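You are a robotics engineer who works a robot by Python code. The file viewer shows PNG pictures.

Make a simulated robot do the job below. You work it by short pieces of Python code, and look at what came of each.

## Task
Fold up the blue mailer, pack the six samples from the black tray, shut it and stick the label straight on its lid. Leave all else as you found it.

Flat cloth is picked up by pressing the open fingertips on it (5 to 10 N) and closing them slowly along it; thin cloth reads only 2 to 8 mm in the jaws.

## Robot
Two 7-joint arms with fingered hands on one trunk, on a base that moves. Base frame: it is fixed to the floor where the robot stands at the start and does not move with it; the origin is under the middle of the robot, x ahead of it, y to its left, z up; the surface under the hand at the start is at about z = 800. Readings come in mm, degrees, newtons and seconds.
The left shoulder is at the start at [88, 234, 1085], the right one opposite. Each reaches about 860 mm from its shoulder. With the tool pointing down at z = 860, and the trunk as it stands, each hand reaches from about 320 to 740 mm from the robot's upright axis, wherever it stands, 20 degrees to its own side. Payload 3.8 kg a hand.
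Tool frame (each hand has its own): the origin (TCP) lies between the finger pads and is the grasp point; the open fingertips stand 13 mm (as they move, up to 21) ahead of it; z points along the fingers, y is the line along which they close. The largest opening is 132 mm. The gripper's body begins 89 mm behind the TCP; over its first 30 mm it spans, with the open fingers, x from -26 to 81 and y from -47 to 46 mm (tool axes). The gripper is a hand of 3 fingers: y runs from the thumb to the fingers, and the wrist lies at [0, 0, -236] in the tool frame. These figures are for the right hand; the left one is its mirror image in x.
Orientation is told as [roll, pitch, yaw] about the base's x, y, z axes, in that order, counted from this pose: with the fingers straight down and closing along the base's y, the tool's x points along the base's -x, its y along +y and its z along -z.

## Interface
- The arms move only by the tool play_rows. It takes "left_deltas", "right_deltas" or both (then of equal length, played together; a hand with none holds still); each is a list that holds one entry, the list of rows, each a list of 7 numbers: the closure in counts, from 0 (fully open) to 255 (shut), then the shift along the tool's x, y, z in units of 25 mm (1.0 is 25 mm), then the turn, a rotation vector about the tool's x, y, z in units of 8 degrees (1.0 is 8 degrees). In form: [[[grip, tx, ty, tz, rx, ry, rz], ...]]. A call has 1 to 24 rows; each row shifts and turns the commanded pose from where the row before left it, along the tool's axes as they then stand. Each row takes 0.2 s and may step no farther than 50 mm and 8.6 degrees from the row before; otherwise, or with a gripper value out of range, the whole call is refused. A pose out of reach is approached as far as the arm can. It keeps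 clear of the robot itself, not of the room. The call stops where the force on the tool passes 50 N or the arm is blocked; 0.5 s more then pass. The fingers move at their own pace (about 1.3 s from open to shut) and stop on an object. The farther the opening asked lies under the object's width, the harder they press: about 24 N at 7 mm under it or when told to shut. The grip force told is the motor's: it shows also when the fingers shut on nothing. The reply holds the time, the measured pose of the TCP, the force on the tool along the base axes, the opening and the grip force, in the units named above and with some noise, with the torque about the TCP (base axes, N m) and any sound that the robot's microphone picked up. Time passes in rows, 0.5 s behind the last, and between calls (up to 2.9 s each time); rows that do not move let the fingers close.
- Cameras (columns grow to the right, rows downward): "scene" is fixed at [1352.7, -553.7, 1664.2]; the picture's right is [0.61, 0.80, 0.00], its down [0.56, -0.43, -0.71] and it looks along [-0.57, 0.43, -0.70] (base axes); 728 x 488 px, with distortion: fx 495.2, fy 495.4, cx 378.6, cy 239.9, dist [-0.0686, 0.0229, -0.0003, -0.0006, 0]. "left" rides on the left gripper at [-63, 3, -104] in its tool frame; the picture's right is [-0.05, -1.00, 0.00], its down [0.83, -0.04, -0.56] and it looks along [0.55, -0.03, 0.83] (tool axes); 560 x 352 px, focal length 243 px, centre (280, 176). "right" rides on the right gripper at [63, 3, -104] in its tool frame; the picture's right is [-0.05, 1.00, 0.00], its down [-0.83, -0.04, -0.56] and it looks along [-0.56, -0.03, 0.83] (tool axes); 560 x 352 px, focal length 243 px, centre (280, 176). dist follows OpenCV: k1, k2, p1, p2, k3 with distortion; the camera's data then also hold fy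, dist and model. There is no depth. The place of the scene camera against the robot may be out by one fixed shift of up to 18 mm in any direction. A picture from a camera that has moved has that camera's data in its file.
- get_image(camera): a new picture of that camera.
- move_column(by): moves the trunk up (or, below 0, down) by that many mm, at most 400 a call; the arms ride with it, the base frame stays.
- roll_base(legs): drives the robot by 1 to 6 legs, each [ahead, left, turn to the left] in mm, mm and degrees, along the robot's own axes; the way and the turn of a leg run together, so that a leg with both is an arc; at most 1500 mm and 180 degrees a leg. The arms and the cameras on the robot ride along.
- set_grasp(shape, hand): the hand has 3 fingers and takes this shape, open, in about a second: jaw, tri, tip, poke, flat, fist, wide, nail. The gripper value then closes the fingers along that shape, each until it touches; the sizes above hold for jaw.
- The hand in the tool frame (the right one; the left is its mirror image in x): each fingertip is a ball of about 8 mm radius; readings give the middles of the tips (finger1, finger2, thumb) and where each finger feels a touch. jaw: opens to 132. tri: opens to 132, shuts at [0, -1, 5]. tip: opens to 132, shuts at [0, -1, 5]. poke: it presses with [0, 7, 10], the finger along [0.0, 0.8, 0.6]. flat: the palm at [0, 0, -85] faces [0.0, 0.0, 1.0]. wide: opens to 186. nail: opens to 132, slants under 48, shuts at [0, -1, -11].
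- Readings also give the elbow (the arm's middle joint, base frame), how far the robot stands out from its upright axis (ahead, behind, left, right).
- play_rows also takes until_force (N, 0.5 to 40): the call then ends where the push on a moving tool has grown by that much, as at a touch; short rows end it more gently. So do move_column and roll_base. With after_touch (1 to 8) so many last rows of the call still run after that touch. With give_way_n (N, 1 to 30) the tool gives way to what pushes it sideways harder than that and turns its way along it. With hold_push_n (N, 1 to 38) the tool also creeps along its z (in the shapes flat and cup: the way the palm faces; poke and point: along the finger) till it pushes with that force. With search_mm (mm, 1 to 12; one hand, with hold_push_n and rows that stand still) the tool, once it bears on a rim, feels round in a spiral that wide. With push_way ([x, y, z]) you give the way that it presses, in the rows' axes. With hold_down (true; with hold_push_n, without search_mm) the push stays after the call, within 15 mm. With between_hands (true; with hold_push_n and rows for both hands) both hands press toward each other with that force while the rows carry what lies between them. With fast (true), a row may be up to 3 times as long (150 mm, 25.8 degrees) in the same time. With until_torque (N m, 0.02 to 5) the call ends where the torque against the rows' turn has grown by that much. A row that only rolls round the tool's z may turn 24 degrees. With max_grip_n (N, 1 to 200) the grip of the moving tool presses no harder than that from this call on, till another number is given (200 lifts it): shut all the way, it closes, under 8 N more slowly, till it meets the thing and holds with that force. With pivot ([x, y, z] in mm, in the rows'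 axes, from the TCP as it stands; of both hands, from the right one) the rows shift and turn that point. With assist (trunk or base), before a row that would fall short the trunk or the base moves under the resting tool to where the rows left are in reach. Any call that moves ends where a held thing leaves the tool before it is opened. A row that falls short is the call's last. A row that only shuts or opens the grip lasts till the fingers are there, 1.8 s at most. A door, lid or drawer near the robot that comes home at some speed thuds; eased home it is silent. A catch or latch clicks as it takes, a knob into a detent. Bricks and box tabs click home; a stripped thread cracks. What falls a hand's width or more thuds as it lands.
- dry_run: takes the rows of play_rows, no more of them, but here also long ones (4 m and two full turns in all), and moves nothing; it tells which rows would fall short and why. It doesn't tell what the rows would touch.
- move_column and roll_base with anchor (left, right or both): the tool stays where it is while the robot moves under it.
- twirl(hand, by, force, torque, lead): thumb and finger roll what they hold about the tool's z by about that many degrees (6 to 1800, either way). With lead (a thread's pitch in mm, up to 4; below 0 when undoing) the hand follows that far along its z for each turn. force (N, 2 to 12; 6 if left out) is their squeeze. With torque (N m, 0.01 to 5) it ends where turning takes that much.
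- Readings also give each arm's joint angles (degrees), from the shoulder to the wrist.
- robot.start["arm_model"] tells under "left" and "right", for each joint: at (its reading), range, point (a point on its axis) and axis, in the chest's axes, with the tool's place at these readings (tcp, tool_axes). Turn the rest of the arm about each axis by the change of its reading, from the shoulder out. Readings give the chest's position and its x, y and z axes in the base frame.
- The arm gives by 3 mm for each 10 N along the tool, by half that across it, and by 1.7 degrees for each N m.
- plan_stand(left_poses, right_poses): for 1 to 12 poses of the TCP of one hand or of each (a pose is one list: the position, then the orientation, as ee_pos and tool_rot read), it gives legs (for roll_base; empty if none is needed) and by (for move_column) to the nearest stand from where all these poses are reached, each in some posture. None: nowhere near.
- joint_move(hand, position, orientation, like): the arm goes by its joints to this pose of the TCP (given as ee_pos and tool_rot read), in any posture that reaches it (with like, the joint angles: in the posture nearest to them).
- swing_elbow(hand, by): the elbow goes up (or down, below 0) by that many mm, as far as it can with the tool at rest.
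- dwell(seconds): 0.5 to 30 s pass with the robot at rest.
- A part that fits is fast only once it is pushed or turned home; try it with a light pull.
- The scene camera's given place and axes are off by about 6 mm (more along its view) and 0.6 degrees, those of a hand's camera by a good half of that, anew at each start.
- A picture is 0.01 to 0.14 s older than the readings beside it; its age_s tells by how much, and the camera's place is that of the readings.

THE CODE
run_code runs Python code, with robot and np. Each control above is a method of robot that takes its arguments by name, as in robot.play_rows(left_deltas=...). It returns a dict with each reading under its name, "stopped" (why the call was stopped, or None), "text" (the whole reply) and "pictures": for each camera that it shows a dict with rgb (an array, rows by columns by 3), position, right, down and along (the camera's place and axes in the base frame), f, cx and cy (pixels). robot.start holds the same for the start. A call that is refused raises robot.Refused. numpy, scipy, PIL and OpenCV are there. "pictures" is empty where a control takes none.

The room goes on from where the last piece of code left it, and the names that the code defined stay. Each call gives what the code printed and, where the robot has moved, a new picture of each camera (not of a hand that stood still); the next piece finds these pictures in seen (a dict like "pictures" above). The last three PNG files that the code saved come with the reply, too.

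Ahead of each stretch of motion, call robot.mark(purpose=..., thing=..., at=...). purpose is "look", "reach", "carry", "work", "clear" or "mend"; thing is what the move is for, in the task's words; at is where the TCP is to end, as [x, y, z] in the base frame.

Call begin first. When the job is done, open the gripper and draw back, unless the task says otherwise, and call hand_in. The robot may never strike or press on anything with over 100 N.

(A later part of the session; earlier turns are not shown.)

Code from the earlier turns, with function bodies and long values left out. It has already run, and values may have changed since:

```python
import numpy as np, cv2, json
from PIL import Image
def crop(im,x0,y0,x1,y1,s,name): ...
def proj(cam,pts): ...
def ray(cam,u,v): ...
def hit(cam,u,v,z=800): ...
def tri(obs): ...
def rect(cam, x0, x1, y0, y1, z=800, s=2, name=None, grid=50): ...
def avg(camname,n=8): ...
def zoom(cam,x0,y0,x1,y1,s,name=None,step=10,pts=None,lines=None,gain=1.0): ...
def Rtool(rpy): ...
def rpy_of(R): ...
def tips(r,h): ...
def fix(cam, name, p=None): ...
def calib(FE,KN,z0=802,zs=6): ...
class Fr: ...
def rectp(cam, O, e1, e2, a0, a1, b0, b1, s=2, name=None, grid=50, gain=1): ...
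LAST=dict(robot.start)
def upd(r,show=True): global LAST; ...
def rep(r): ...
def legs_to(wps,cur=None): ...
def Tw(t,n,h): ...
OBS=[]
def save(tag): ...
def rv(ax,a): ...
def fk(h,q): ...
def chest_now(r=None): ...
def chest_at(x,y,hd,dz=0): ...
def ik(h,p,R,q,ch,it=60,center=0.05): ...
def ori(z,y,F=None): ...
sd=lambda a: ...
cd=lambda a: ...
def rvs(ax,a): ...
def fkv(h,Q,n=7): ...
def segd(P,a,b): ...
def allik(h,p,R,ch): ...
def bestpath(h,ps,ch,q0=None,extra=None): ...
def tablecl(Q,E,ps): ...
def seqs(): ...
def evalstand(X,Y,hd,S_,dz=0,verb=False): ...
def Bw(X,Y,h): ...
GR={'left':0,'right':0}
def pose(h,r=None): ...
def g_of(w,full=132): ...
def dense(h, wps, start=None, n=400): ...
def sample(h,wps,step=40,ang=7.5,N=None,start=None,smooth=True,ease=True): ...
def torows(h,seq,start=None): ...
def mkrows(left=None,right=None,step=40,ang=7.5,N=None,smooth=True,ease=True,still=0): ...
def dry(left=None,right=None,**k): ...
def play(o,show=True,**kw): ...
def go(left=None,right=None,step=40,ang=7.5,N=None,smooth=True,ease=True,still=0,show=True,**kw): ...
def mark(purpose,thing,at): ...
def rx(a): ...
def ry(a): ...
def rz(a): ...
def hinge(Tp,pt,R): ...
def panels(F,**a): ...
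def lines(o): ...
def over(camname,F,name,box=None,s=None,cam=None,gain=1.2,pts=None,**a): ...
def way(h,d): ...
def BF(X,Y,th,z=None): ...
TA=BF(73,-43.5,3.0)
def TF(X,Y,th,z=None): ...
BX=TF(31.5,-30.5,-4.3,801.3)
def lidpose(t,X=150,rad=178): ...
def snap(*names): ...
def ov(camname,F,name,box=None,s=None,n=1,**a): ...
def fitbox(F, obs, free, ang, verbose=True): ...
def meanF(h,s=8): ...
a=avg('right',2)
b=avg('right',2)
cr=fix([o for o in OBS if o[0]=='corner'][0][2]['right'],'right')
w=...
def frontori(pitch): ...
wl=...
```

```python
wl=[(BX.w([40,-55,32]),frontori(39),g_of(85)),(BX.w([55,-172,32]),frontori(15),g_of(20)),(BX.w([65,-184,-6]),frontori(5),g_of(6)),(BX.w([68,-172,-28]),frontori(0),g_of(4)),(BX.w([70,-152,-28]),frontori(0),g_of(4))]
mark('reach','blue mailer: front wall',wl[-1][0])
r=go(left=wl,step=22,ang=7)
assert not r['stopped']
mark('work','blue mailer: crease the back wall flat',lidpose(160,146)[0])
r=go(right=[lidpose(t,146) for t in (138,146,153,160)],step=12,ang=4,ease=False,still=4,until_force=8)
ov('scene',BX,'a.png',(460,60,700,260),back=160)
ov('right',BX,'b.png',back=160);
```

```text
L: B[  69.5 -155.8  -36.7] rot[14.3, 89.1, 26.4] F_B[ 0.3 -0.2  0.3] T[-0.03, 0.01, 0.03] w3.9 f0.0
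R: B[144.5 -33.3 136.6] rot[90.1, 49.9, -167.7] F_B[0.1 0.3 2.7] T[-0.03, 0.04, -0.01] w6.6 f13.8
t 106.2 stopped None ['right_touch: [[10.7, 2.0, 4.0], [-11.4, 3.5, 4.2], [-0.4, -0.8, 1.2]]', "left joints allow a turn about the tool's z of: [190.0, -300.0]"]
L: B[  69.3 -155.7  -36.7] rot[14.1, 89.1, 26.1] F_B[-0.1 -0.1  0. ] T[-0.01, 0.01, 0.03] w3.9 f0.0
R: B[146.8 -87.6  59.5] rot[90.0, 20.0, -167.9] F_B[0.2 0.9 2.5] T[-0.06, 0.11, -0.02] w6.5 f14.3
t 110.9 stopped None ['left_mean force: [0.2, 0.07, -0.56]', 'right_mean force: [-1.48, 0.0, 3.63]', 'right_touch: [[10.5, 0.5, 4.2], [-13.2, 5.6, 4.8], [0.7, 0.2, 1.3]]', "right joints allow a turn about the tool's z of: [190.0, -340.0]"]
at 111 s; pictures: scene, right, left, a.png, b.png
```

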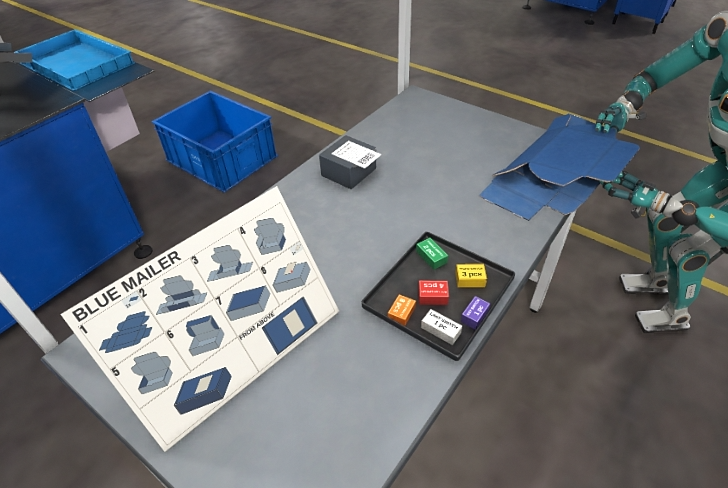

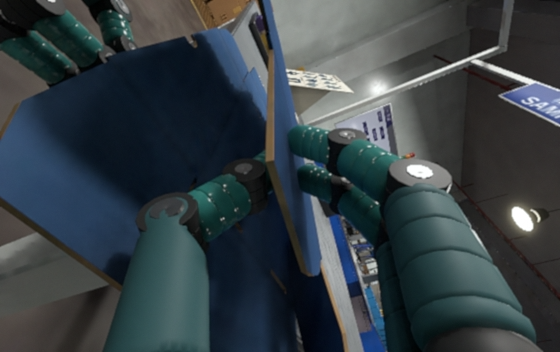

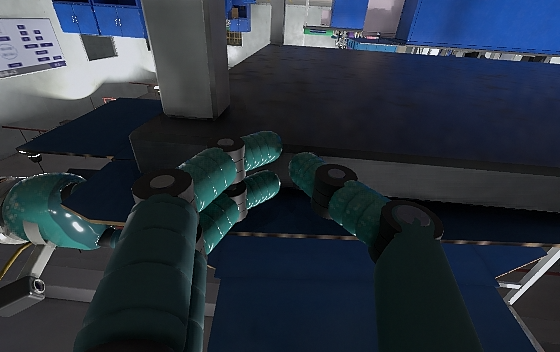

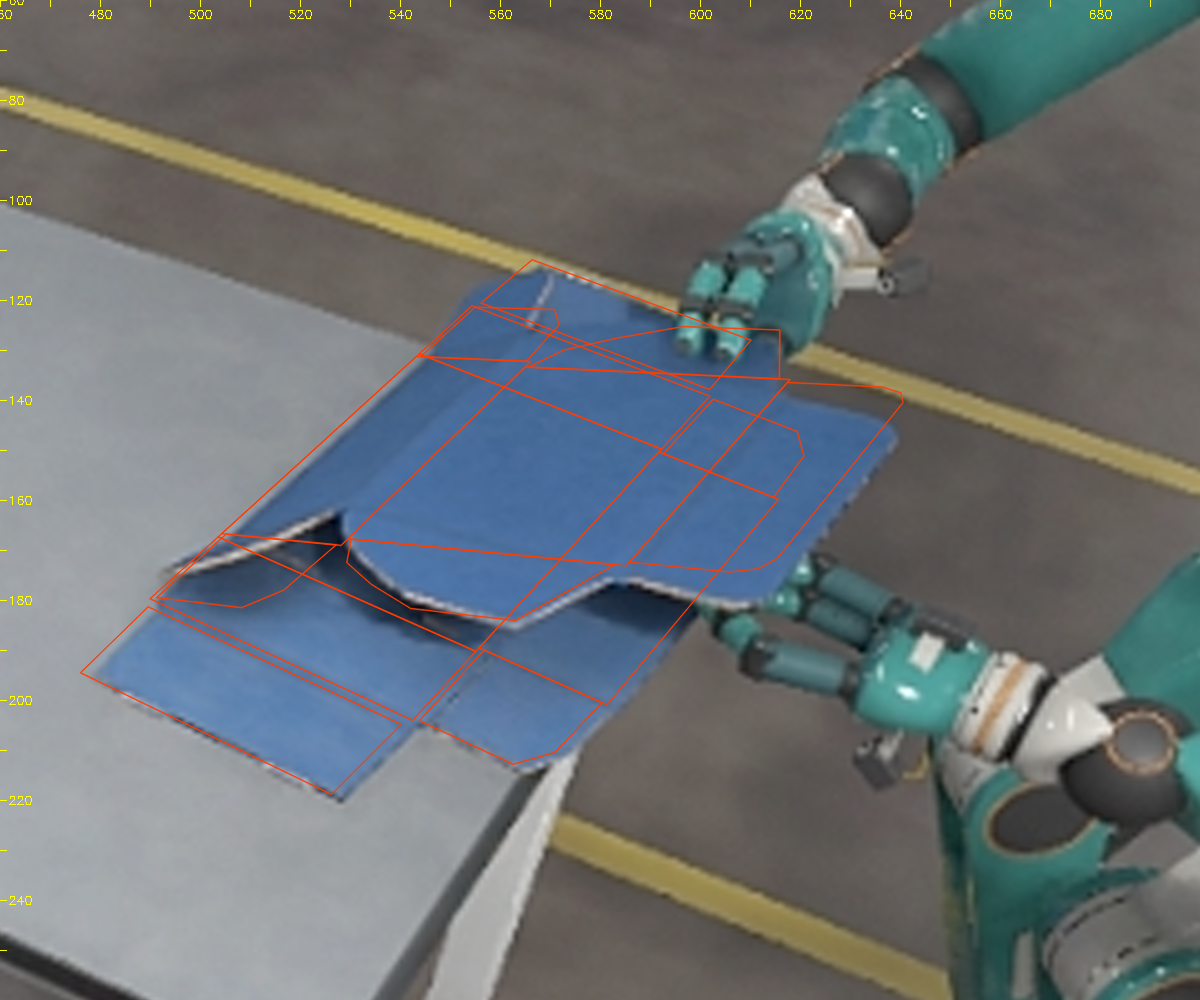

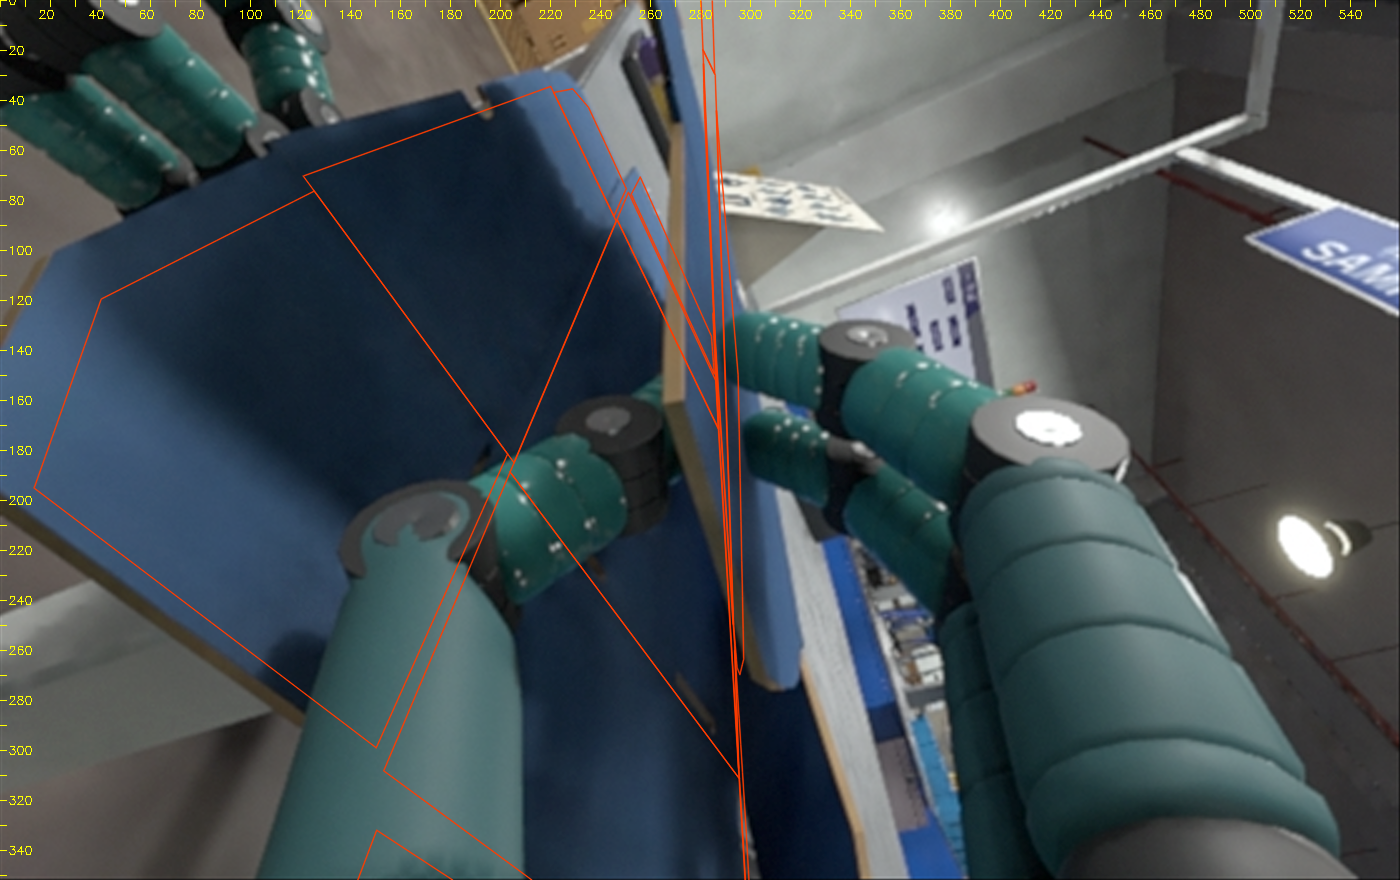

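```python
c=fix(avg('scene',4),'scene')
G,a=fitbox(BX,[(c,'inL',1,528,219.8),(c,'inL',2,478,195.4),(c,'lid',0,528.5,162.4),(c,'dustL',4,563,185.4),(c,'lid',1,584.5,176)],['X','Y','th','back','lid'],dict(back=145,lid=20))
over('scene',G,'a.png',(460,80,680,240),6,cam=c,**a)
zoom(c,460,80,680,240,6,'b.png',gain=1.5)
meanF('right',3);
```

```text
{'X': np.float64(-0.8), 'Y': np.float64(-1.0), 'th': np.float64(0.9), 'back': np.float64(145.8), 'lid': np.float64(24.1)} res [ 0.1 -0.2 -0.7  0.2  0.1 -0.3  0.1  0.   0.3  0. ]
right F(BX)=[0.23 0.89 3.14] [[9.5, 1.8, 5.2], [-13.0, 6.4, 5.4], [1.1, -1.2, 1.3]] [-0.1, 0.11, -0.05]
at 114 s; pictures: scene, a.png, b.png
```

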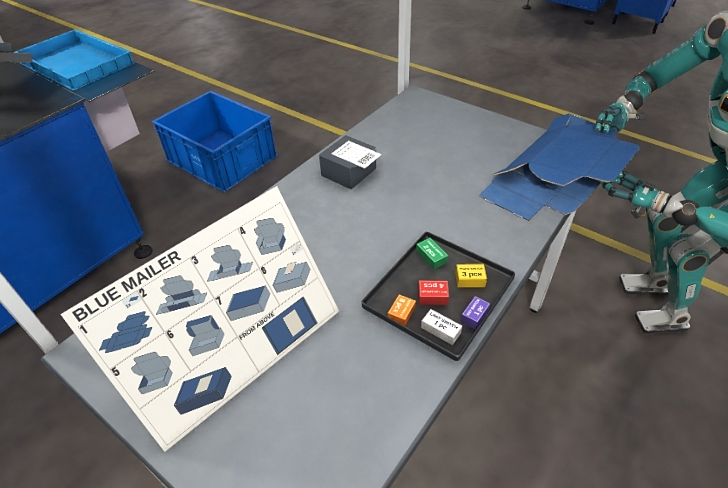

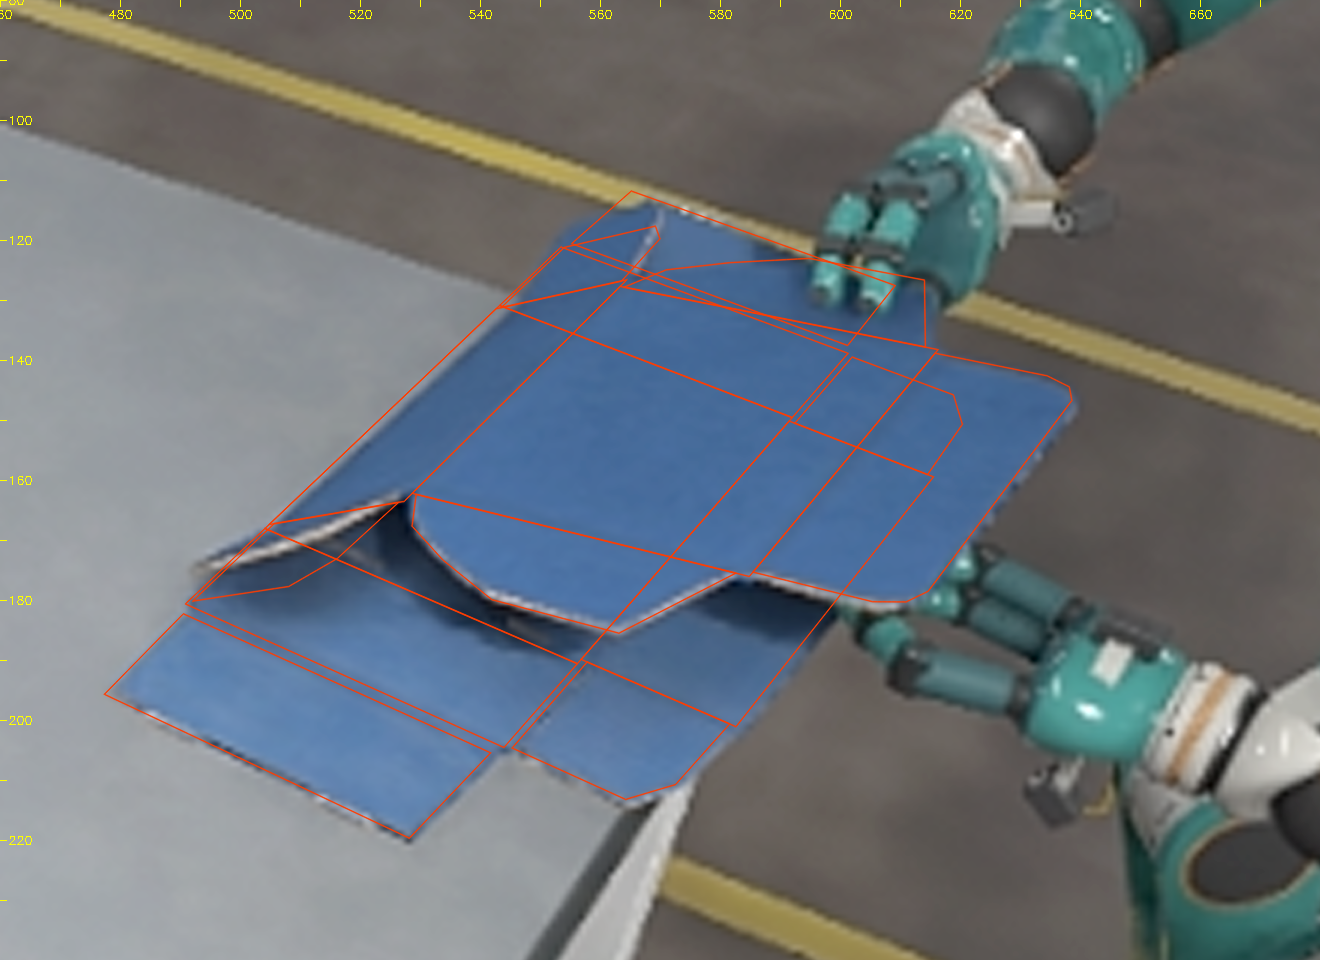

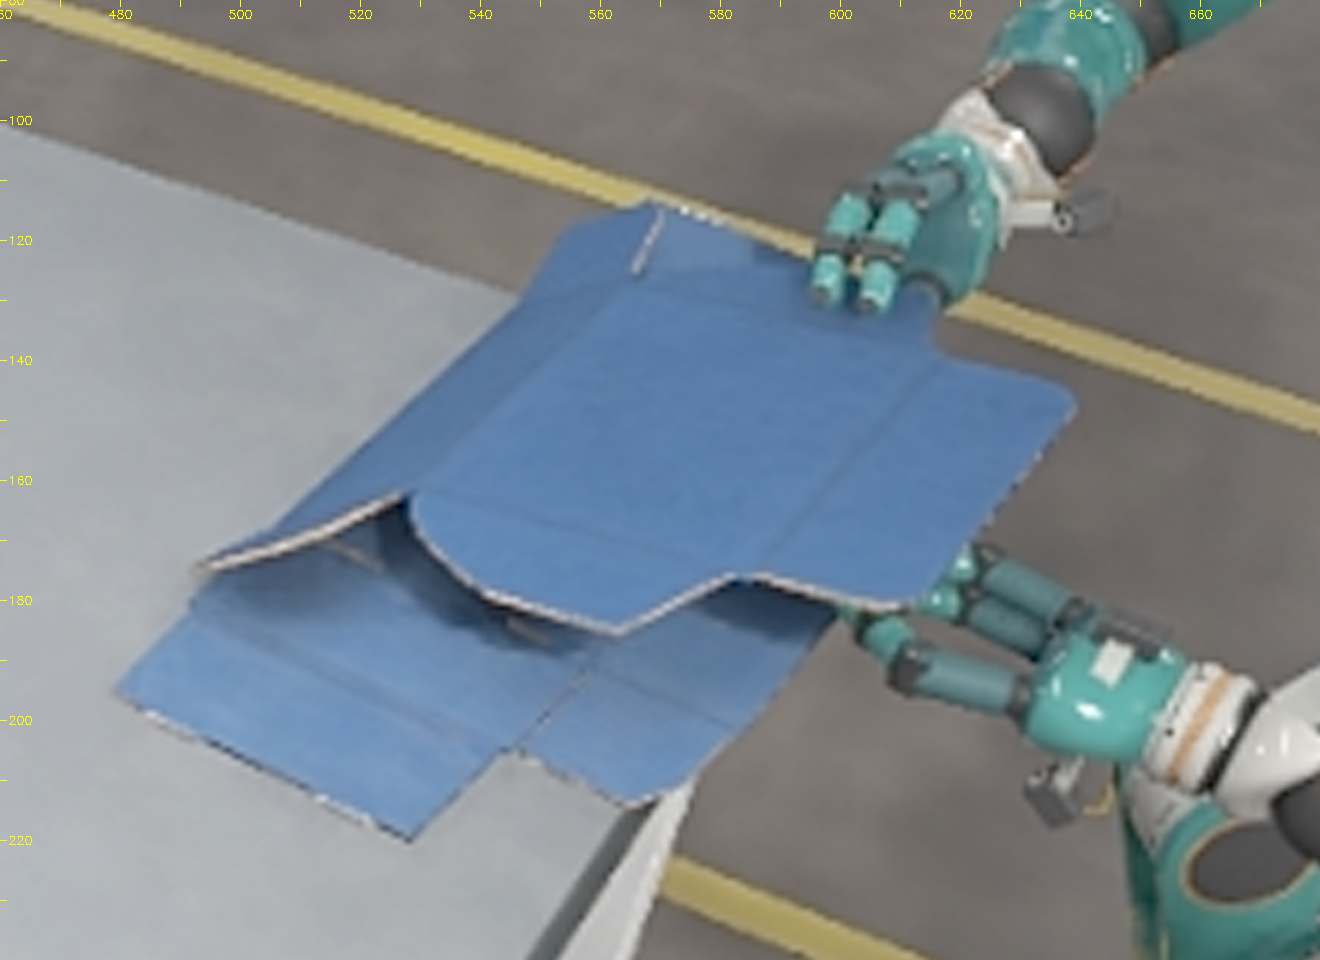

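```python
mark('clear','blue mailer: let the back wall stand',lidpose(84,146)[0])
w=[lidpose(150,146),lidpose(141,146)+(g_of(10),),lidpose(128,146)+(g_of(30),),lidpose(114,146)+(g_of(60),),lidpose(100,146)+(g_of(100),),lidpose(86,146)+(0,)]
r=go(right=w,step=16,ang=5,ease=False,still=4)
c=ov('scene',BX,'a.png',(440,20,660,240),back=70,lid=10)
ov('right',BX,'b.png',back=70,lid=10);
```

```text
L: B[  69.2 -155.7  -36.7] rot[14.4, 89.1, 26.4] F_B[-0.6 -0.3 -0.7] T[0.01, -0.02, 0.02] w3.9 f0.0
R: B[145.8  95.  176.1] rot[-88.7, 85.5, 13.4] F_B[-0.1 -1.1  0.2] T[-0.02, -0.02, 0.0] w131.5 f0.1
t 118.8 stopped None ['left_mean force: [0.17, -0.02, -0.29]', 'right_mean force: [-0.12, 0.06, 0.02]', "right joints allow a turn about the tool's z of: [100.0, -360.0]"]
at 119 s; pictures: scene, right, a.png, b.png
```

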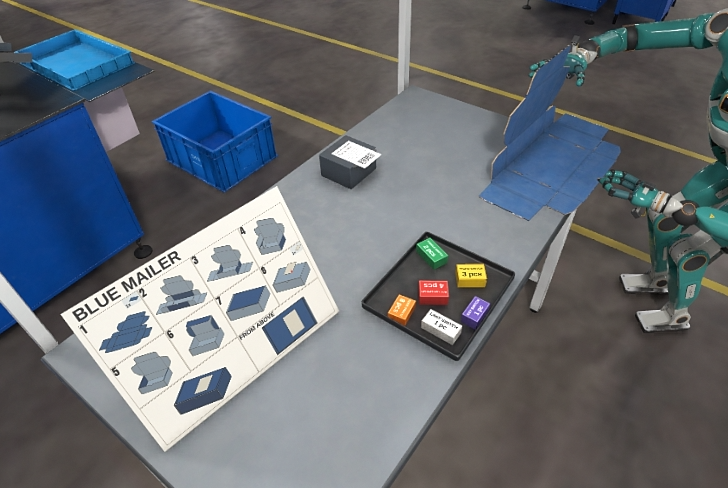

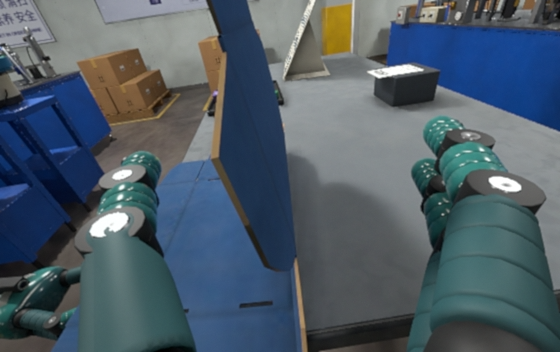

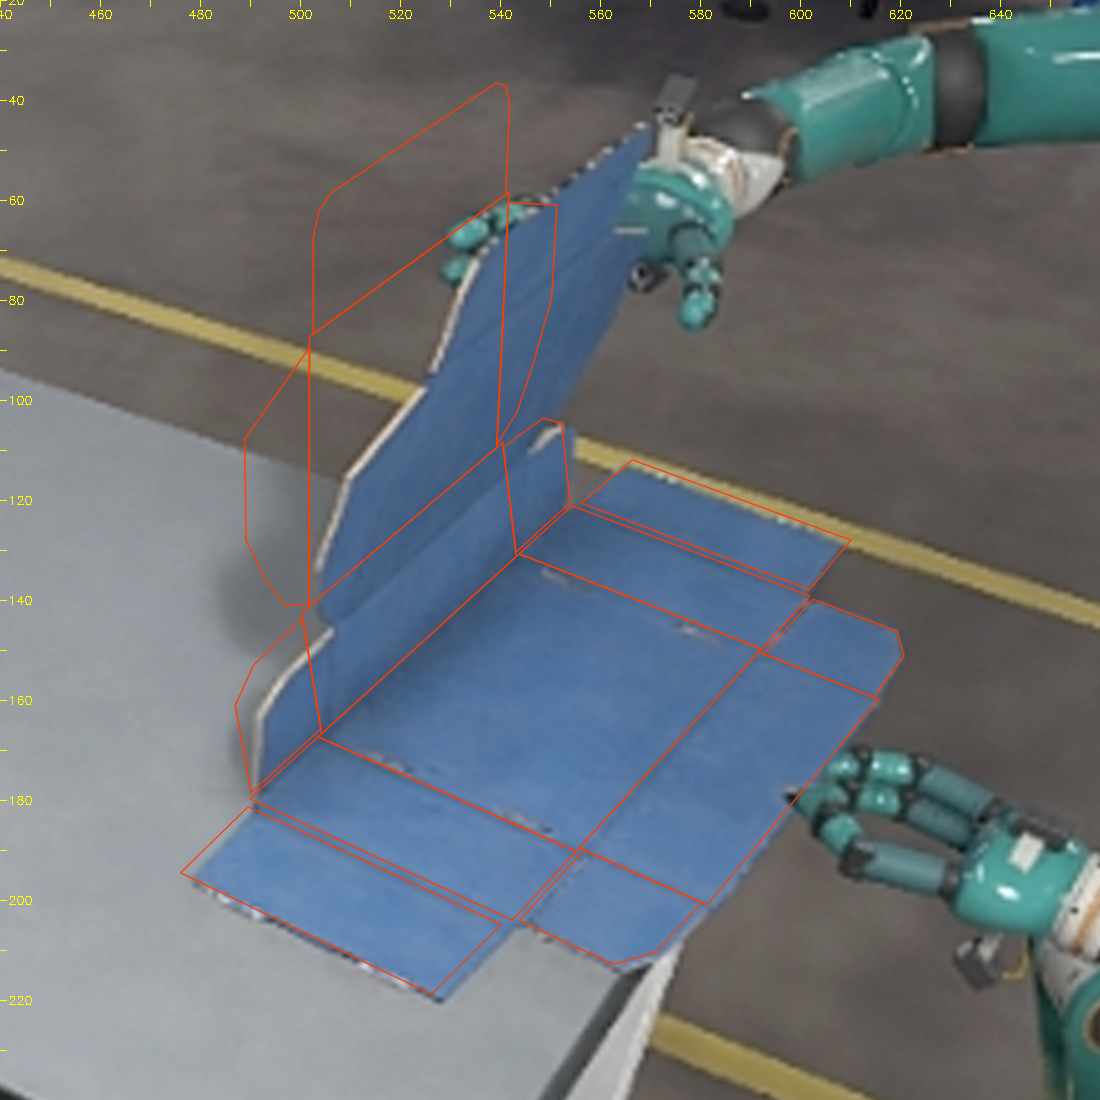

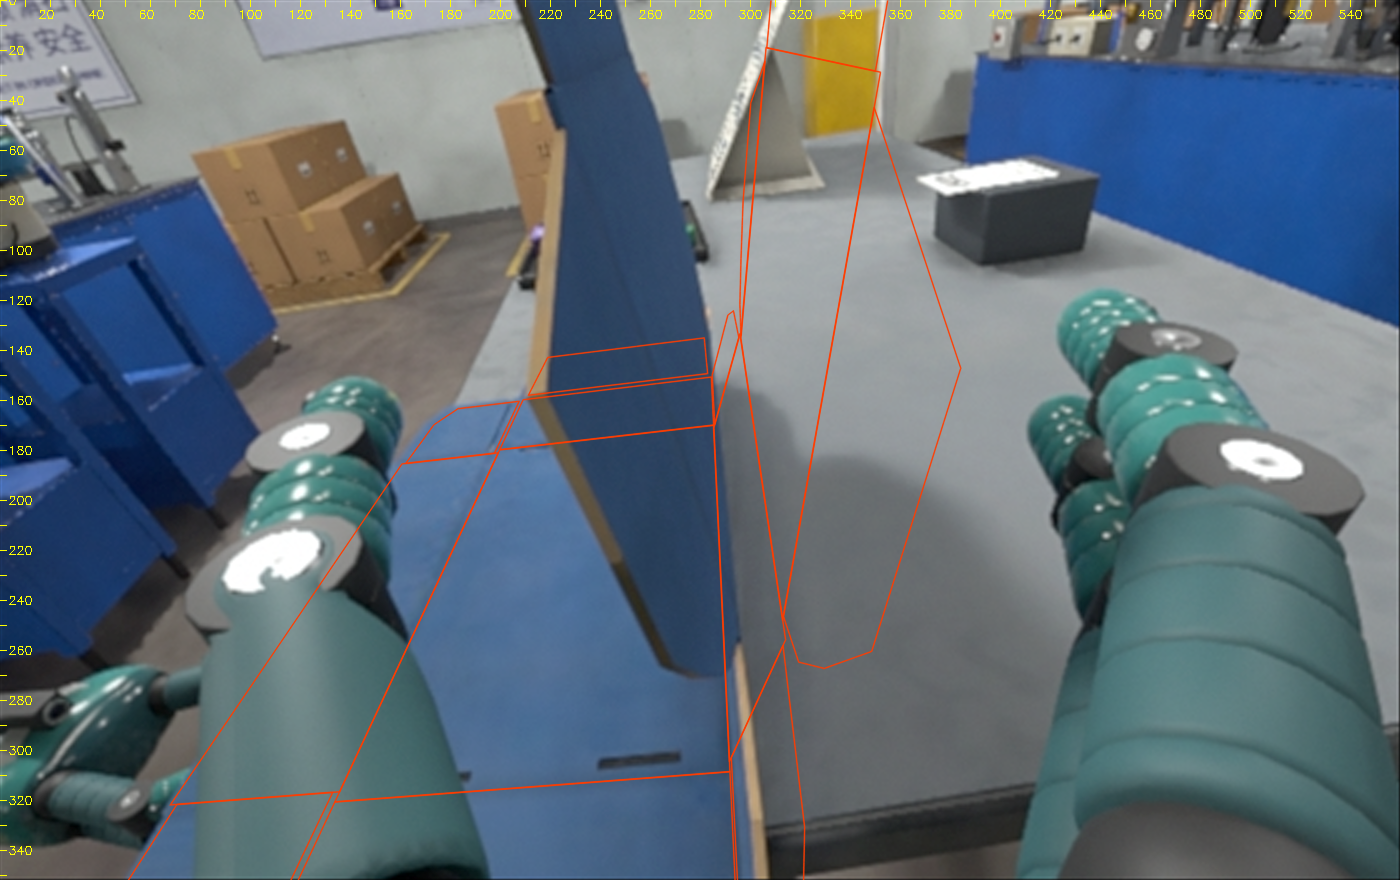

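```python
c=fix(avg('scene',4),'scene');cr=fix(avg('right',2),'right')
G,A=fitbox(BX,[(c,'inL',1+1,528.2,219.8),(c,'inL',3-0,0,0)][:0]+[(c,'inL',1,528.2,219.8),(c,'inL',2,478.6,196.2),(c,'lid',0,507,145.6),(c,'dustL',4,509.4,115.6),(c,'lid',1,526,96),(c,'inR',2,566,112.2),(c,'inR',1,609.6,128),(cr,'dustR',4,215,159),(cr,'dustR',5,223,51),(cr,'ebR',4,295.5,258)],['X','Y','th','back','lid','ebR'],dict(back=83,lid=15))
over('scene',G,'a.png',(460,30,660,240),6,cam=c,**A)
over('right',G,'b.png',cam=cr,**A)
print(TA.l(G.o),G.th-TA.th)
```

```text
{'X': np.float64(1.9), 'Y': np.float64(-3.6), 'th': np.float64(0.7), 'back': np.float64(80.0), 'lid': np.float64(18.3), 'ebR': np.float64(0.0)} res [ 1.  -0.4 -0.1 -0.8  0.6 -3.2  0.2 -1.6 -0.5 -2.   0.5 -0.4  0.8 -0.4  0.5 -1.3 -1.   1.6 -0.1 -0.2]
[ 33.1 -34.2   0.5] -3.572538516034939
at 119 s; pictures: a.png, b.png
```

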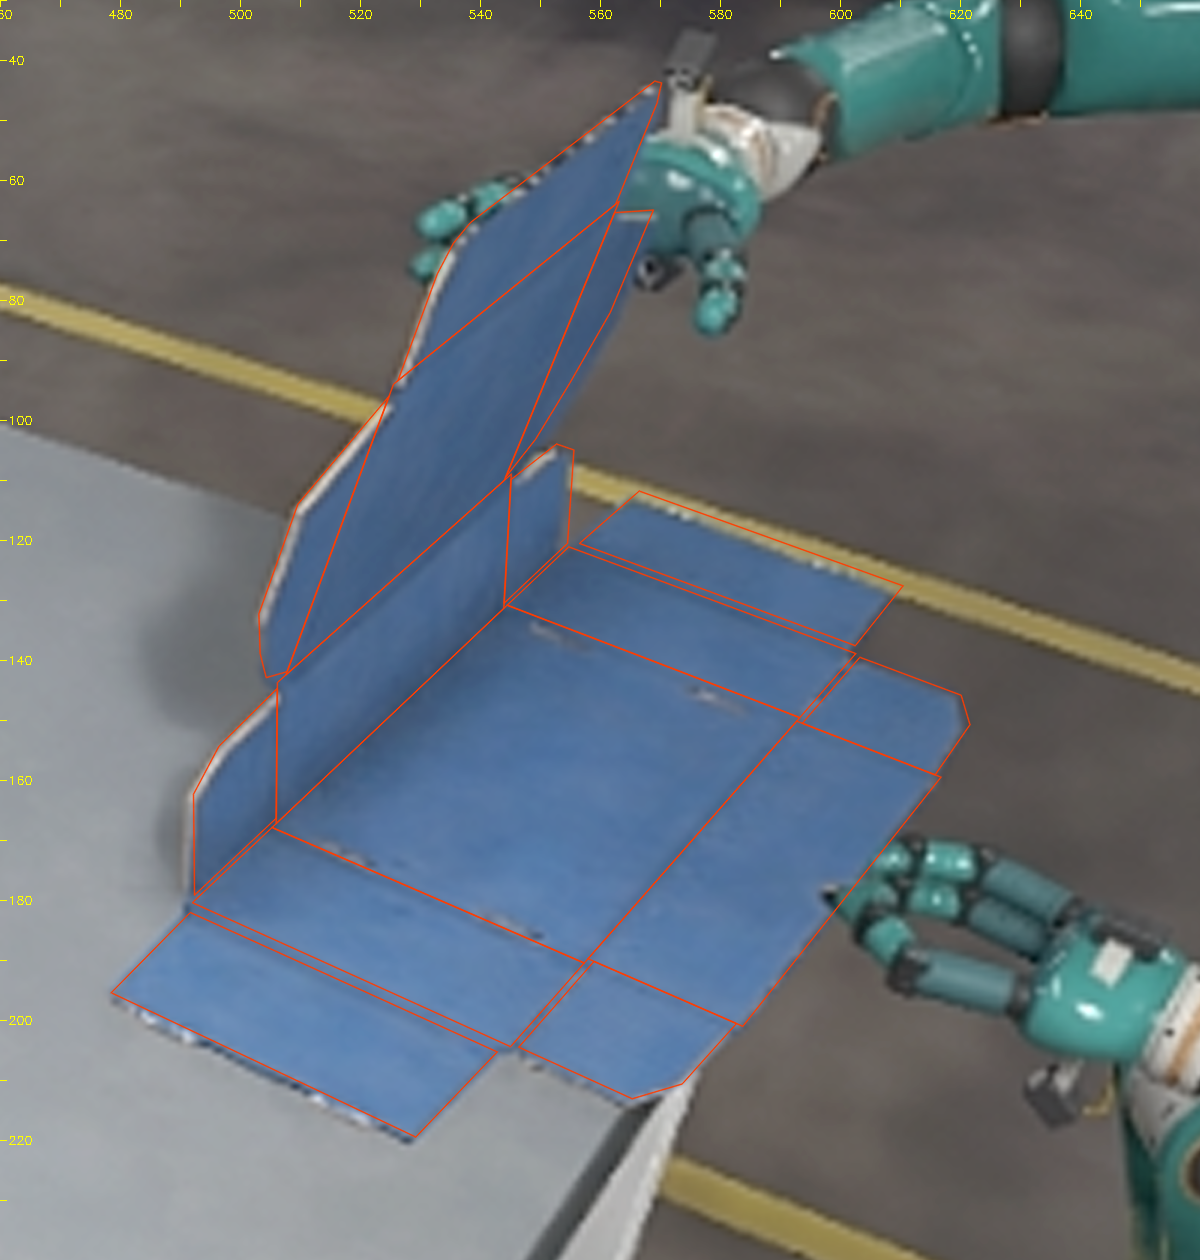

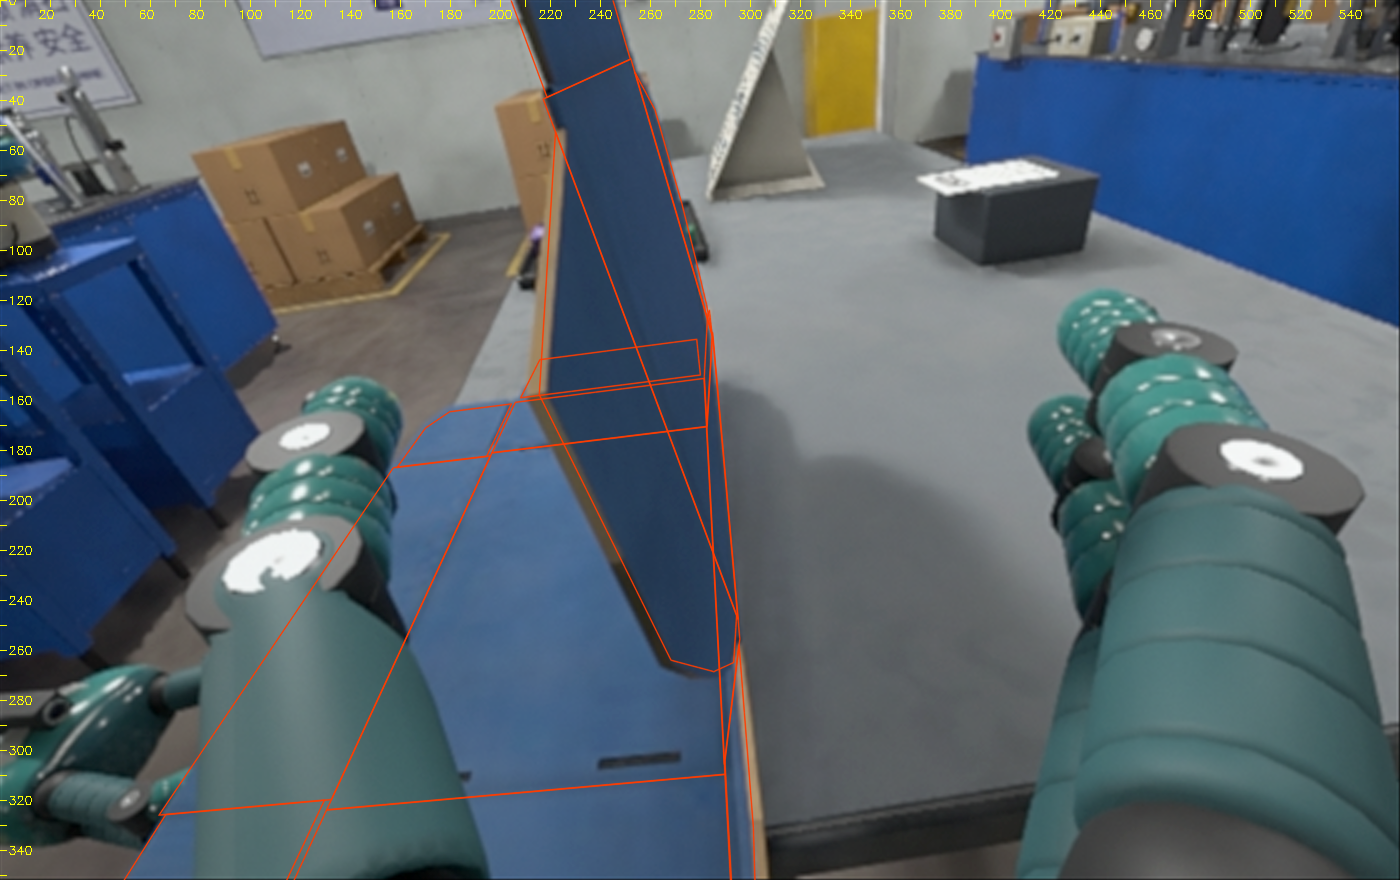

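```python
BX=G;B=BX
p,R=pose('right');cc=fix(avg('right',1),'right')
ct=dict(cc);ct['position']=R.T@(cc['position']-p)
for k in('right','down','along'): ct[k]=R.T@cc[k]
print(ct['position'])
def onx(u,v,x):
    d=ray(ct,u,v);return (ct['position']+d*(x-ct['position'][0])/d[0])[1:]
KP={132:[(469,135),(503,184),(123,175),(110,224)],70:[(423,133),(496,183),(176,172),(107,226)],40:[(390,133),(465,176),(201,169),(127,218)],26:[(377,133),(450,174),(215,168),(139,215)],1:[(346,133),(412,172),(246,165),(170,208)]}
for w,P_ in KP.items(): print(w,[onx(u,v,x) for (u,v),x in zip(P_,(21,22,10,11))])
print('DIP r',onx(450,135,21),onx(493,139,21),'PIP r',onx(466,181,22),onx(544,197,22))
zoom(c,560,150,700,240,9,'a.png');
```

```text
[  62.9    0.  -105.1]
132 [array([ 69.9, -20.6]), array([ 57.8, -52.8]), array([-68.2, -19.5]), array([-55.5, -49.8])]
70 [array([ 54.6, -16.9]), array([ 56.4, -52.2]), array([-45.8, -19.2]), array([-56. , -50.7])]
40 [array([ 42.4, -15.3]), array([ 50.6, -48.3]), array([-35.6, -17.7]), array([-51.4, -47.4])]
26 [array([ 37.5, -14.7]), array([ 47.2, -47. ]), array([-29.7, -17.5]), array([-48.1, -46.2])]
1 [array([ 25.4, -13.2]), array([ 37.3, -45.1]), array([-16.6, -16.2]), array([-38.9, -43.4])]
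DIP r [ 63.3 -19.8] [ 75.8 -24.9] PIP r [ 49.4 -50.7] [ 63.2 -58.7]
at 119 s; pictures: a.png
```

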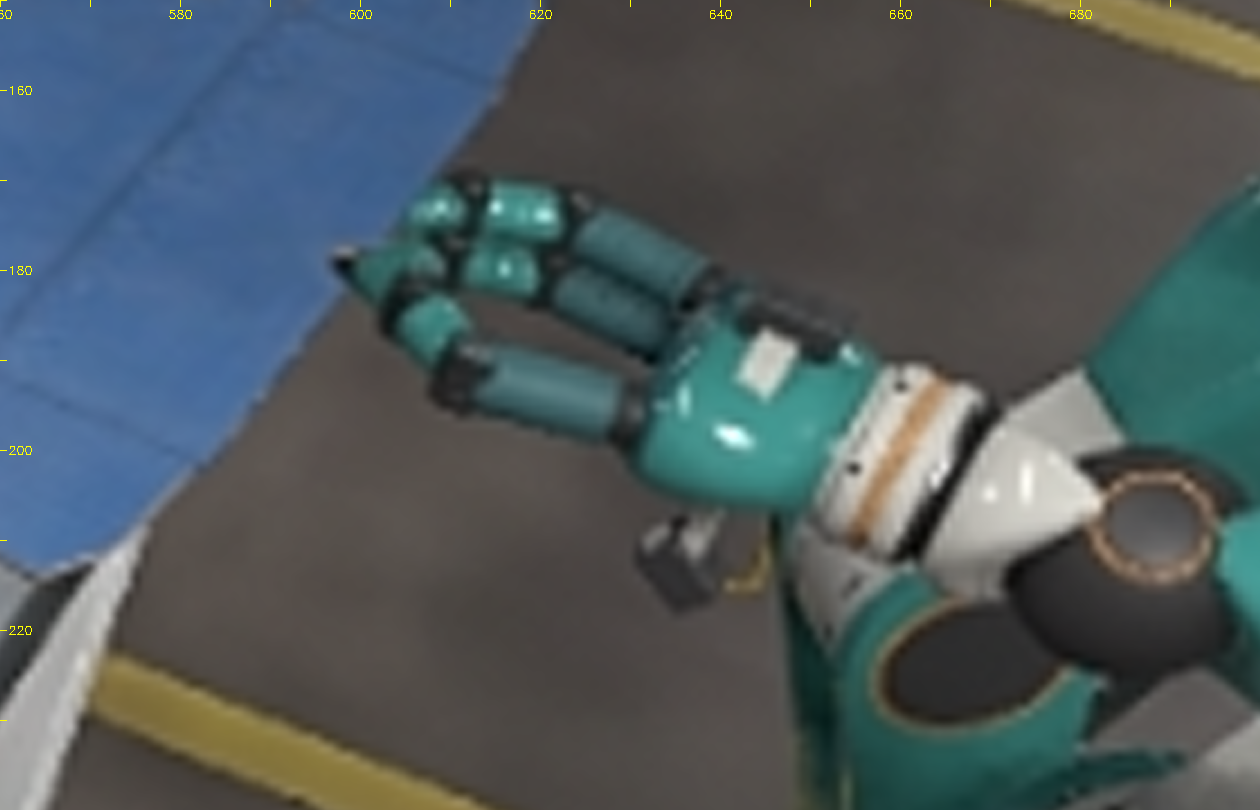

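```python
WT=[0,26,40,70,132,186]
DIP=np.array([(22,-12),(35,-14),(41,-14),(53,-15),(73,-17),(88,-30)],float);PIP=np.array([(40,-41),(50,-44),(53,-45),(59,-47),(63,-47),(68,-55)],float)
def handsph(h,w):
    d=np.array([np.interp(w,WT,DIP[:,k]) for k in(0,1)]);p=np.array([np.interp(w,WT,PIP[:,k]) for k in(0,1)])
    t=np.array([w/2+8.3,4.6 if w<=132 else np.interp(w,[132,186],[4.6,-13])]);m=np.array([28,-92.])
    a=(t-d)/np.linalg.norm(t-d);n=np.array([a[1],-a[0]])
    S_=[];N=[]
    for nm,x,s in(('f1',12,1),('f2',-12,1),('th',0,-1)):
        for k,(q,r_) in enumerate([(t,8),((t+d)/2,8),(d,9.3),((d+p)/2,9),(p,11),(p*2/3+m/3,10.5),(p/3+m*2/3,10.5),(m,11)]):
            S_.append([x,s*q[0],q[1],r_]);N.append(nm+str(k))
        q=t+8.6*a+4.5*n
        for e in(-4,4): S_.append([x+e,s*q[0],q[1],1]);N.append(nm+'nail')
    for nm,s in(('palm',[0,18,-114,29]),('palm',[0,-18,-114,29]),('palm',[0,0,-114,29]),('palm2',[0,0,-140,34]),('cuff',[0,0,-170,37]),('cuff',[0,0,-200,38]),('wrist',[0,0,-236,47]),('cam',[67,0,-106,16]),('cam',[45,0,-115,11]),('cam',[60,0,-135,10])):
        S_.append(s);N.append(nm)
    S_=np.array(S_,float)
    if h=='left':S_[:,0]*=-1
    return S_,N
def hw(h,p,R,w):
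    S_,N=handsph(h,w);return p+S_[:,:3]@R.T,S_[:,3],N
def polyd(P,poly):
    n=np.cross(poly[1]-poly[0],poly[2]-poly[1]);n/=np.linalg.norm(n)
    dn=(P-poly[0])@n;ins=np.ones(len(P),bool);dm=np.full(len(P),1e9)
    for a,b in zip(poly,np.roll(poly,-1,0)):
        ins&=(np.cross(b-a,P-a)@n)>=0;dm=np.minimum(dm,segd(P,a,b))
    return np.where(ins,np.abs(dn),dm)
def clear(h,p,R,w,F,ang,lim=12,skip=(),other=None):
    C,r_,N=hw(h,p,R,w);out=[]
    Fm=Fr(F.o[0],F.o[1],F.th,F.o[2]-1.5)
    for k,poly in panels(Fm,**ang).items():
        if k in skip: continue
        d=polyd(C,poly)-r_-1.5;i=d.argmin()
        if d[i]<lim: out.append(f'{k}:{N[i]}:{d[i]:.0f}')
    L=TA.l(C);L[:,2]=C[:,2]-798.5
    q=np.stack([np.maximum(L[:,0]-188,0),np.maximum(-166-L[:,1],0),np.maximum(np.maximum(L[:,2],-32-L[:,2]),0)],1);d=np.linalg.norm(q,axis=1)-r_;i=d.argmin()
    if d[i]<lim and 'table' not in skip: out.append(f'table:{N[i]}:{d[i]:.0f}')
    if other is not None:
        C2,r2,N2=hw(*other);D=np.linalg.norm(C[:,None]-C2[None],axis=2)-r_[:,None]-r2[None];i,j=np.unravel_index(D.argmin(),D.shape)
        if D[i,j]<lim*3: out.append(f'hands:{N[i]}-{N2[j]}:{D[i,j]:.0f}')
    return out
def contact(h,R,w,pt,n,parts=None):
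    # TCP so that the hand's support point in direction n (world) lies at pt
    S_,N=handsph(h,w);m=np.array([(k[2:] in('0','nail')) and (parts is None or k[:2] in parts) for k in N]);S_=S_[m]
    C=S_[:,:3]@R.T;s=C@n+S_[:,3];wt=np.exp((s-s.max())/1.5);wt/=wt.sum()
    c=wt@C;c=c+n*(s.max()-c@n);return np.array(pt)-c
def w_of(g): return 132*(1-g/255)
RH=ori([-.5,.13,-.86],[-1,-0.45,0],BX);print('x',RH[:,0]@BX.R)
pH=contact('right',RH,2,BX.w([78,47,0.5]),np.array([0,0,-1.]));print(BX.l(pH))
print(clear('right',pH,RH,2,BX,A))
def frontpose(t,X=45,rad=60):
    pitch=np.interp(t,[0,40,90,150],[0,10,30,58]);R=frontori(pitch)
    e=np.array([0,-cd(t),sd(t)]);n=np.array([0,sd(t),cd(t)])
    pt=np.array([X,-81,-1.5])+rad*e-1.5*n
    return contact('left',R,4,BX.w(pt),BX.v(n)),R
for t in (0,15,30,45,60,75,90,105,120,135,150,160):
    p,R=frontpose(t,np.interp(t,[0,150],[72,45]),np.interp(t,[0,30],[65,58]));print(t,BX.l(p),clear('left',p,R,4,BX,dict(A,front=t),other=('right',pH,RH,2)),'| R',clear('right',pH,RH,2,BX,dict(A,front=t),skip=('base','table')))
print(BX.l(pose('left')[0]),BX.l(TA.w([100,-166,0])))
wr=[(BX.w([222,85,170]),ori([-1,0,-.1],[0,1,0.25],BX),g_of(90)),(BX.w([190,20,110]),ori([-.8,.1,-.6],[-.5,.5,.5],BX),g_of(30)),(pH+[0,0,40]+BX.v([20,-8,0]),RH,g_of(2)),(pH+[0,0,6],RH,g_of(2))]
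for p,R,g in sample('right',wr): print(BX.l(p),round(w_of(g)),clear('right',p,R,w_of(g),BX,A))
dry(right=wr);
```

```text
x [ 0.4 -0.9 -0.4]
[79.2 48.4 17.8]
['base:thnail:0', 'ebR:th4:11', 'table:thnail:3']
0 [  61.9 -151.7  -23. ] ['front:f20:0', 'table:thnail:8'] | R ['ebR:th4:11']
15 [  59.6 -150.8   -5.7] ['front:f20:0', 'table:thnail:7'] | R ['ebR:th4:11']
30 [  57.4 -145.8    9.7] ['front:f2nail:-0', 'table:f1nail:5'] | R ['ebR:th4:11']
45 [  55.  -139.9   24. ] ['front:f2nail:-0', 'table:f1nail:7'] | R ['ebR:th4:11']
60 [  52.5 -130.2   36.1] ['front:f2nail:0'] | R ['ebR:th4:11']
75 [  50.  -117.8   44.9] ['front:f2nail:-0'] | R ['ebR:th4:11']
90 [  47.5 -103.7   50.2] ['front:f2nail:0'] | R ['ebR:th4:11']
105 [ 45.4 -88.9  52.2] ['front:f2nail:0'] | R ['ebR:th4:11']
120 [ 44.  -73.7  51.3] ['front:f2nail:-0'] | R ['ebR:th4:11']
135 [ 43.7 -56.8  48.4] ['front:f2nail:0'] | R ['ebR:th4:11']
150 [ 42.  -37.6  43.4] ['front:f1nail:0', 'hands:f21-f14:26'] | R ['ebR:th4:11']
160 [ 39.1 -25.4  39.6] ['front:f1nail:0', 'hands:f22-f14:16'] | R ['ebR:th4:11']
[  65.3 -152.9  -36.7] [  74.9 -127.4   -0.5]
[162.7  95.3 175.6] 125 []
[199.8  91.3 173.6] 109 []
[221.1  86.3 170.7] 94 []
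[221.5  79.4 166.6] 84 []
[219.2  69.4 159.9] 75 []
[215.6  57.8 151.3] 67 ['dustR:f1nail:11']
[210.8  45.7 141.7] 59 ['dustR:f10:9']
[205.3  34.7 131.7] 51 []
[199.3  25.9 122.1] 43 []
[193.1  20.8 113.7] 34 []
[187.1  20.  107.1] 29 []
[180.8  20.4 102. ] 26 []
[173.9  21.3  98. ] 23 []
[166.4  22.6  94.6] 20 []
[158.3  24.4  91.4] 17 []
[149.4  26.6  87.8] 14 []
[139.7  29.1  83.6] 12 []
[129.   32.   78.2] 9 []
[117.4  35.3  71.2] 6 []
[104.7  38.8  62.1] 3 []
[88.6 44.4 41.1] 2 []
[79.2 48.4 23.8] 2 ['base:thnail:6', 'table:thnail:9']
22 rows: every row is in reach
right fingertips at the last pose, as now bent (base frame): [[700.0, 582.0, 844.0], [683.0, 568.0, 852.0], [593.0, 672.0, 793.0]]
at 119 s; pictures: scene
```

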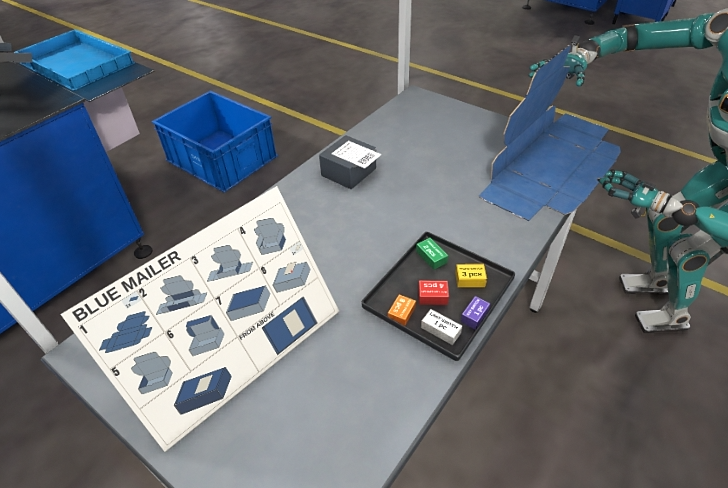

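```python
RH=ori([-.5,.05,-.86],[-1,-0.45,0],BX)
pH=contact('right',RH,2,BX.w([92,24,0.5]),np.array([0,0,-1.]));print(BX.l(pH))
def fp(t): return frontpose(t,np.interp(t,[0,30,140],[74,70,30]),np.interp(t,[0,30],[65,58]))
for t in (105,120,135,145,155):
    p,R=fp(t);print(t,BX.l(p),clear('left',p,R,4,BX,dict(A,front=t),other=('right',pH,RH,2)),'| R',clear('right',pH,RH,2,BX,dict(A,front=t),skip=('base','table')))
wr=[(BX.w([226,85,170]),ori([-1,0,-.1],[0,1,0.25],BX),g_of(90)),(BX.w([196,12,110]),ori([-.8,.05,-.6],[-.5,.5,.5],BX),g_of(30)),(pH+[0,0,40]+BX.v([20,-4,0]),RH,g_of(2)),(pH+[0,0,5],RH,g_of(2))]
mark('reach','blue mailer: hold its base down',pH)
r=go(right=wr,ang=8.2,show=False);assert not r['stopped']
r=play({'right':[[GR['right'],0,0,0,0,0,0]]*8},hold_push_n=26,push_way=way('right',[0,0,-1]),hold_down=True)
```

```text
[92.1 23.5 17.9]
105 [ 35.  -88.9  52.2] ['front:f2nail:-0'] | R ['outR:th2:12']
120 [ 30.8 -73.7  51.3] ['front:f2nail:-0'] | R ['outR:th2:12']
135 [ 27.8 -56.8  48.4] ['front:f2nail:0'] | R ['outR:th2:12']
145 [ 27.1 -43.7  45.1] ['front:f2nail:0', 'hands:f22-f14:27'] | R ['front:f13:8', 'outR:th2:12']
155 [ 25.7 -30.6  42.4] ['front:f1nail:-0', 'hands:f23-f14:18'] | R ['front:f12:4', 'outR:th2:12']
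L: B[  66.5 -152.5  -35.3] rot[12.3, 89.2, 24.3] F_B[-0.2  0.7  0.1] T[0.0, 0.04, 0.02] w3.9 f0.0
R: B[91.  24.1 16.8] rot[27.3, -16.9, -143.6] F_B[ 1.7  2.3 27.1] T[0.1, -0.3, 0.04] w0.0 f14.3
t 125.1 stopped None ['left_mean force: [-0.08, 0.08, 0.11]', 'right_mean force: [-0.79, 1.57, 16.86]', 'right_still pressing with: 26', 'right_touch: [[13.9, 0.9, 9.4], -, -]', "right joints allow a turn about the tool's z of: [250.0, -170.0]"]
at 125 s; pictures: scene, right
```

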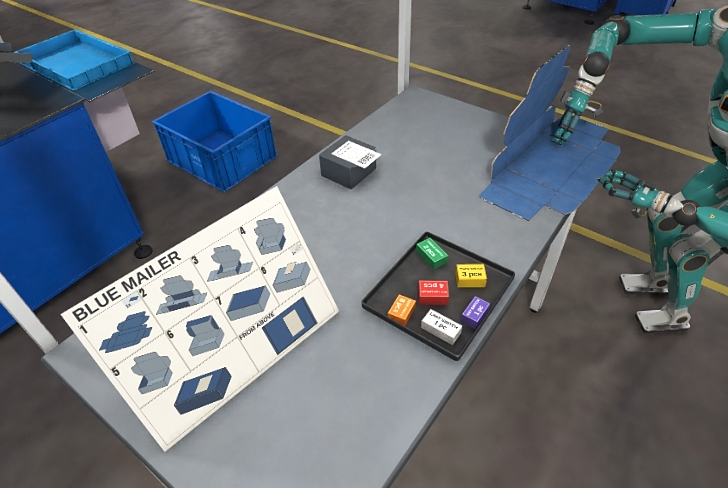

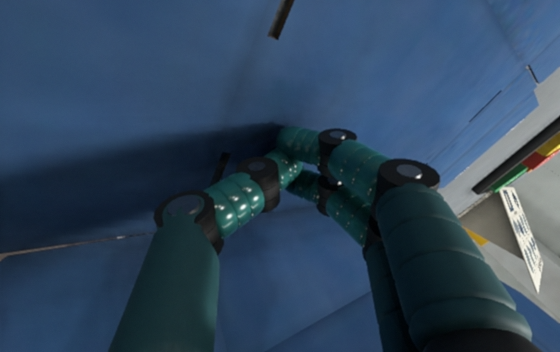

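```python
mark('work','blue mailer: fold the front wall up and crease it',fp(150)[0])
r=go(left=[fp(t) for t in range(0,151,10)],step=9,ang=5,ease=False,still=4)
c=ov('scene',BX,'a.png',(460,80,680,240),6,**dict(A,front=150))
ov('left',BX,'b.png',**dict(A,front=150));
```

```text
L: B[ 25.7 -41.8  46.4] rot[0.0, 32.3, 12.7] F_B[-1.5 -8.7  5.6] T[-0.01, 0.11, -0.02] w4.6 f0.0
R: B[90.  27.1 16.3] rot[27.5, -17.4, -144.0] F_B[-1.9  7.6 24.9] T[-0.04, -0.26, -0.08] w0.0 f13.8
t 131.2 stopped None ['left_mean force: [8.87, 2.62, 4.86]', 'left_touch: [-, [16.1, 5.3, 11.3], -]', 'right_mean force: [-6.89, -4.34, 25.17]', 'right_still pressing with: 26', 'right_touch: [[13.9, 1.0, 9.8], -, -]', "left joints allow a turn about the tool's z of: [110.0, -310.0]"]
at 131 s; pictures: scene, left, a.png, b.png
```

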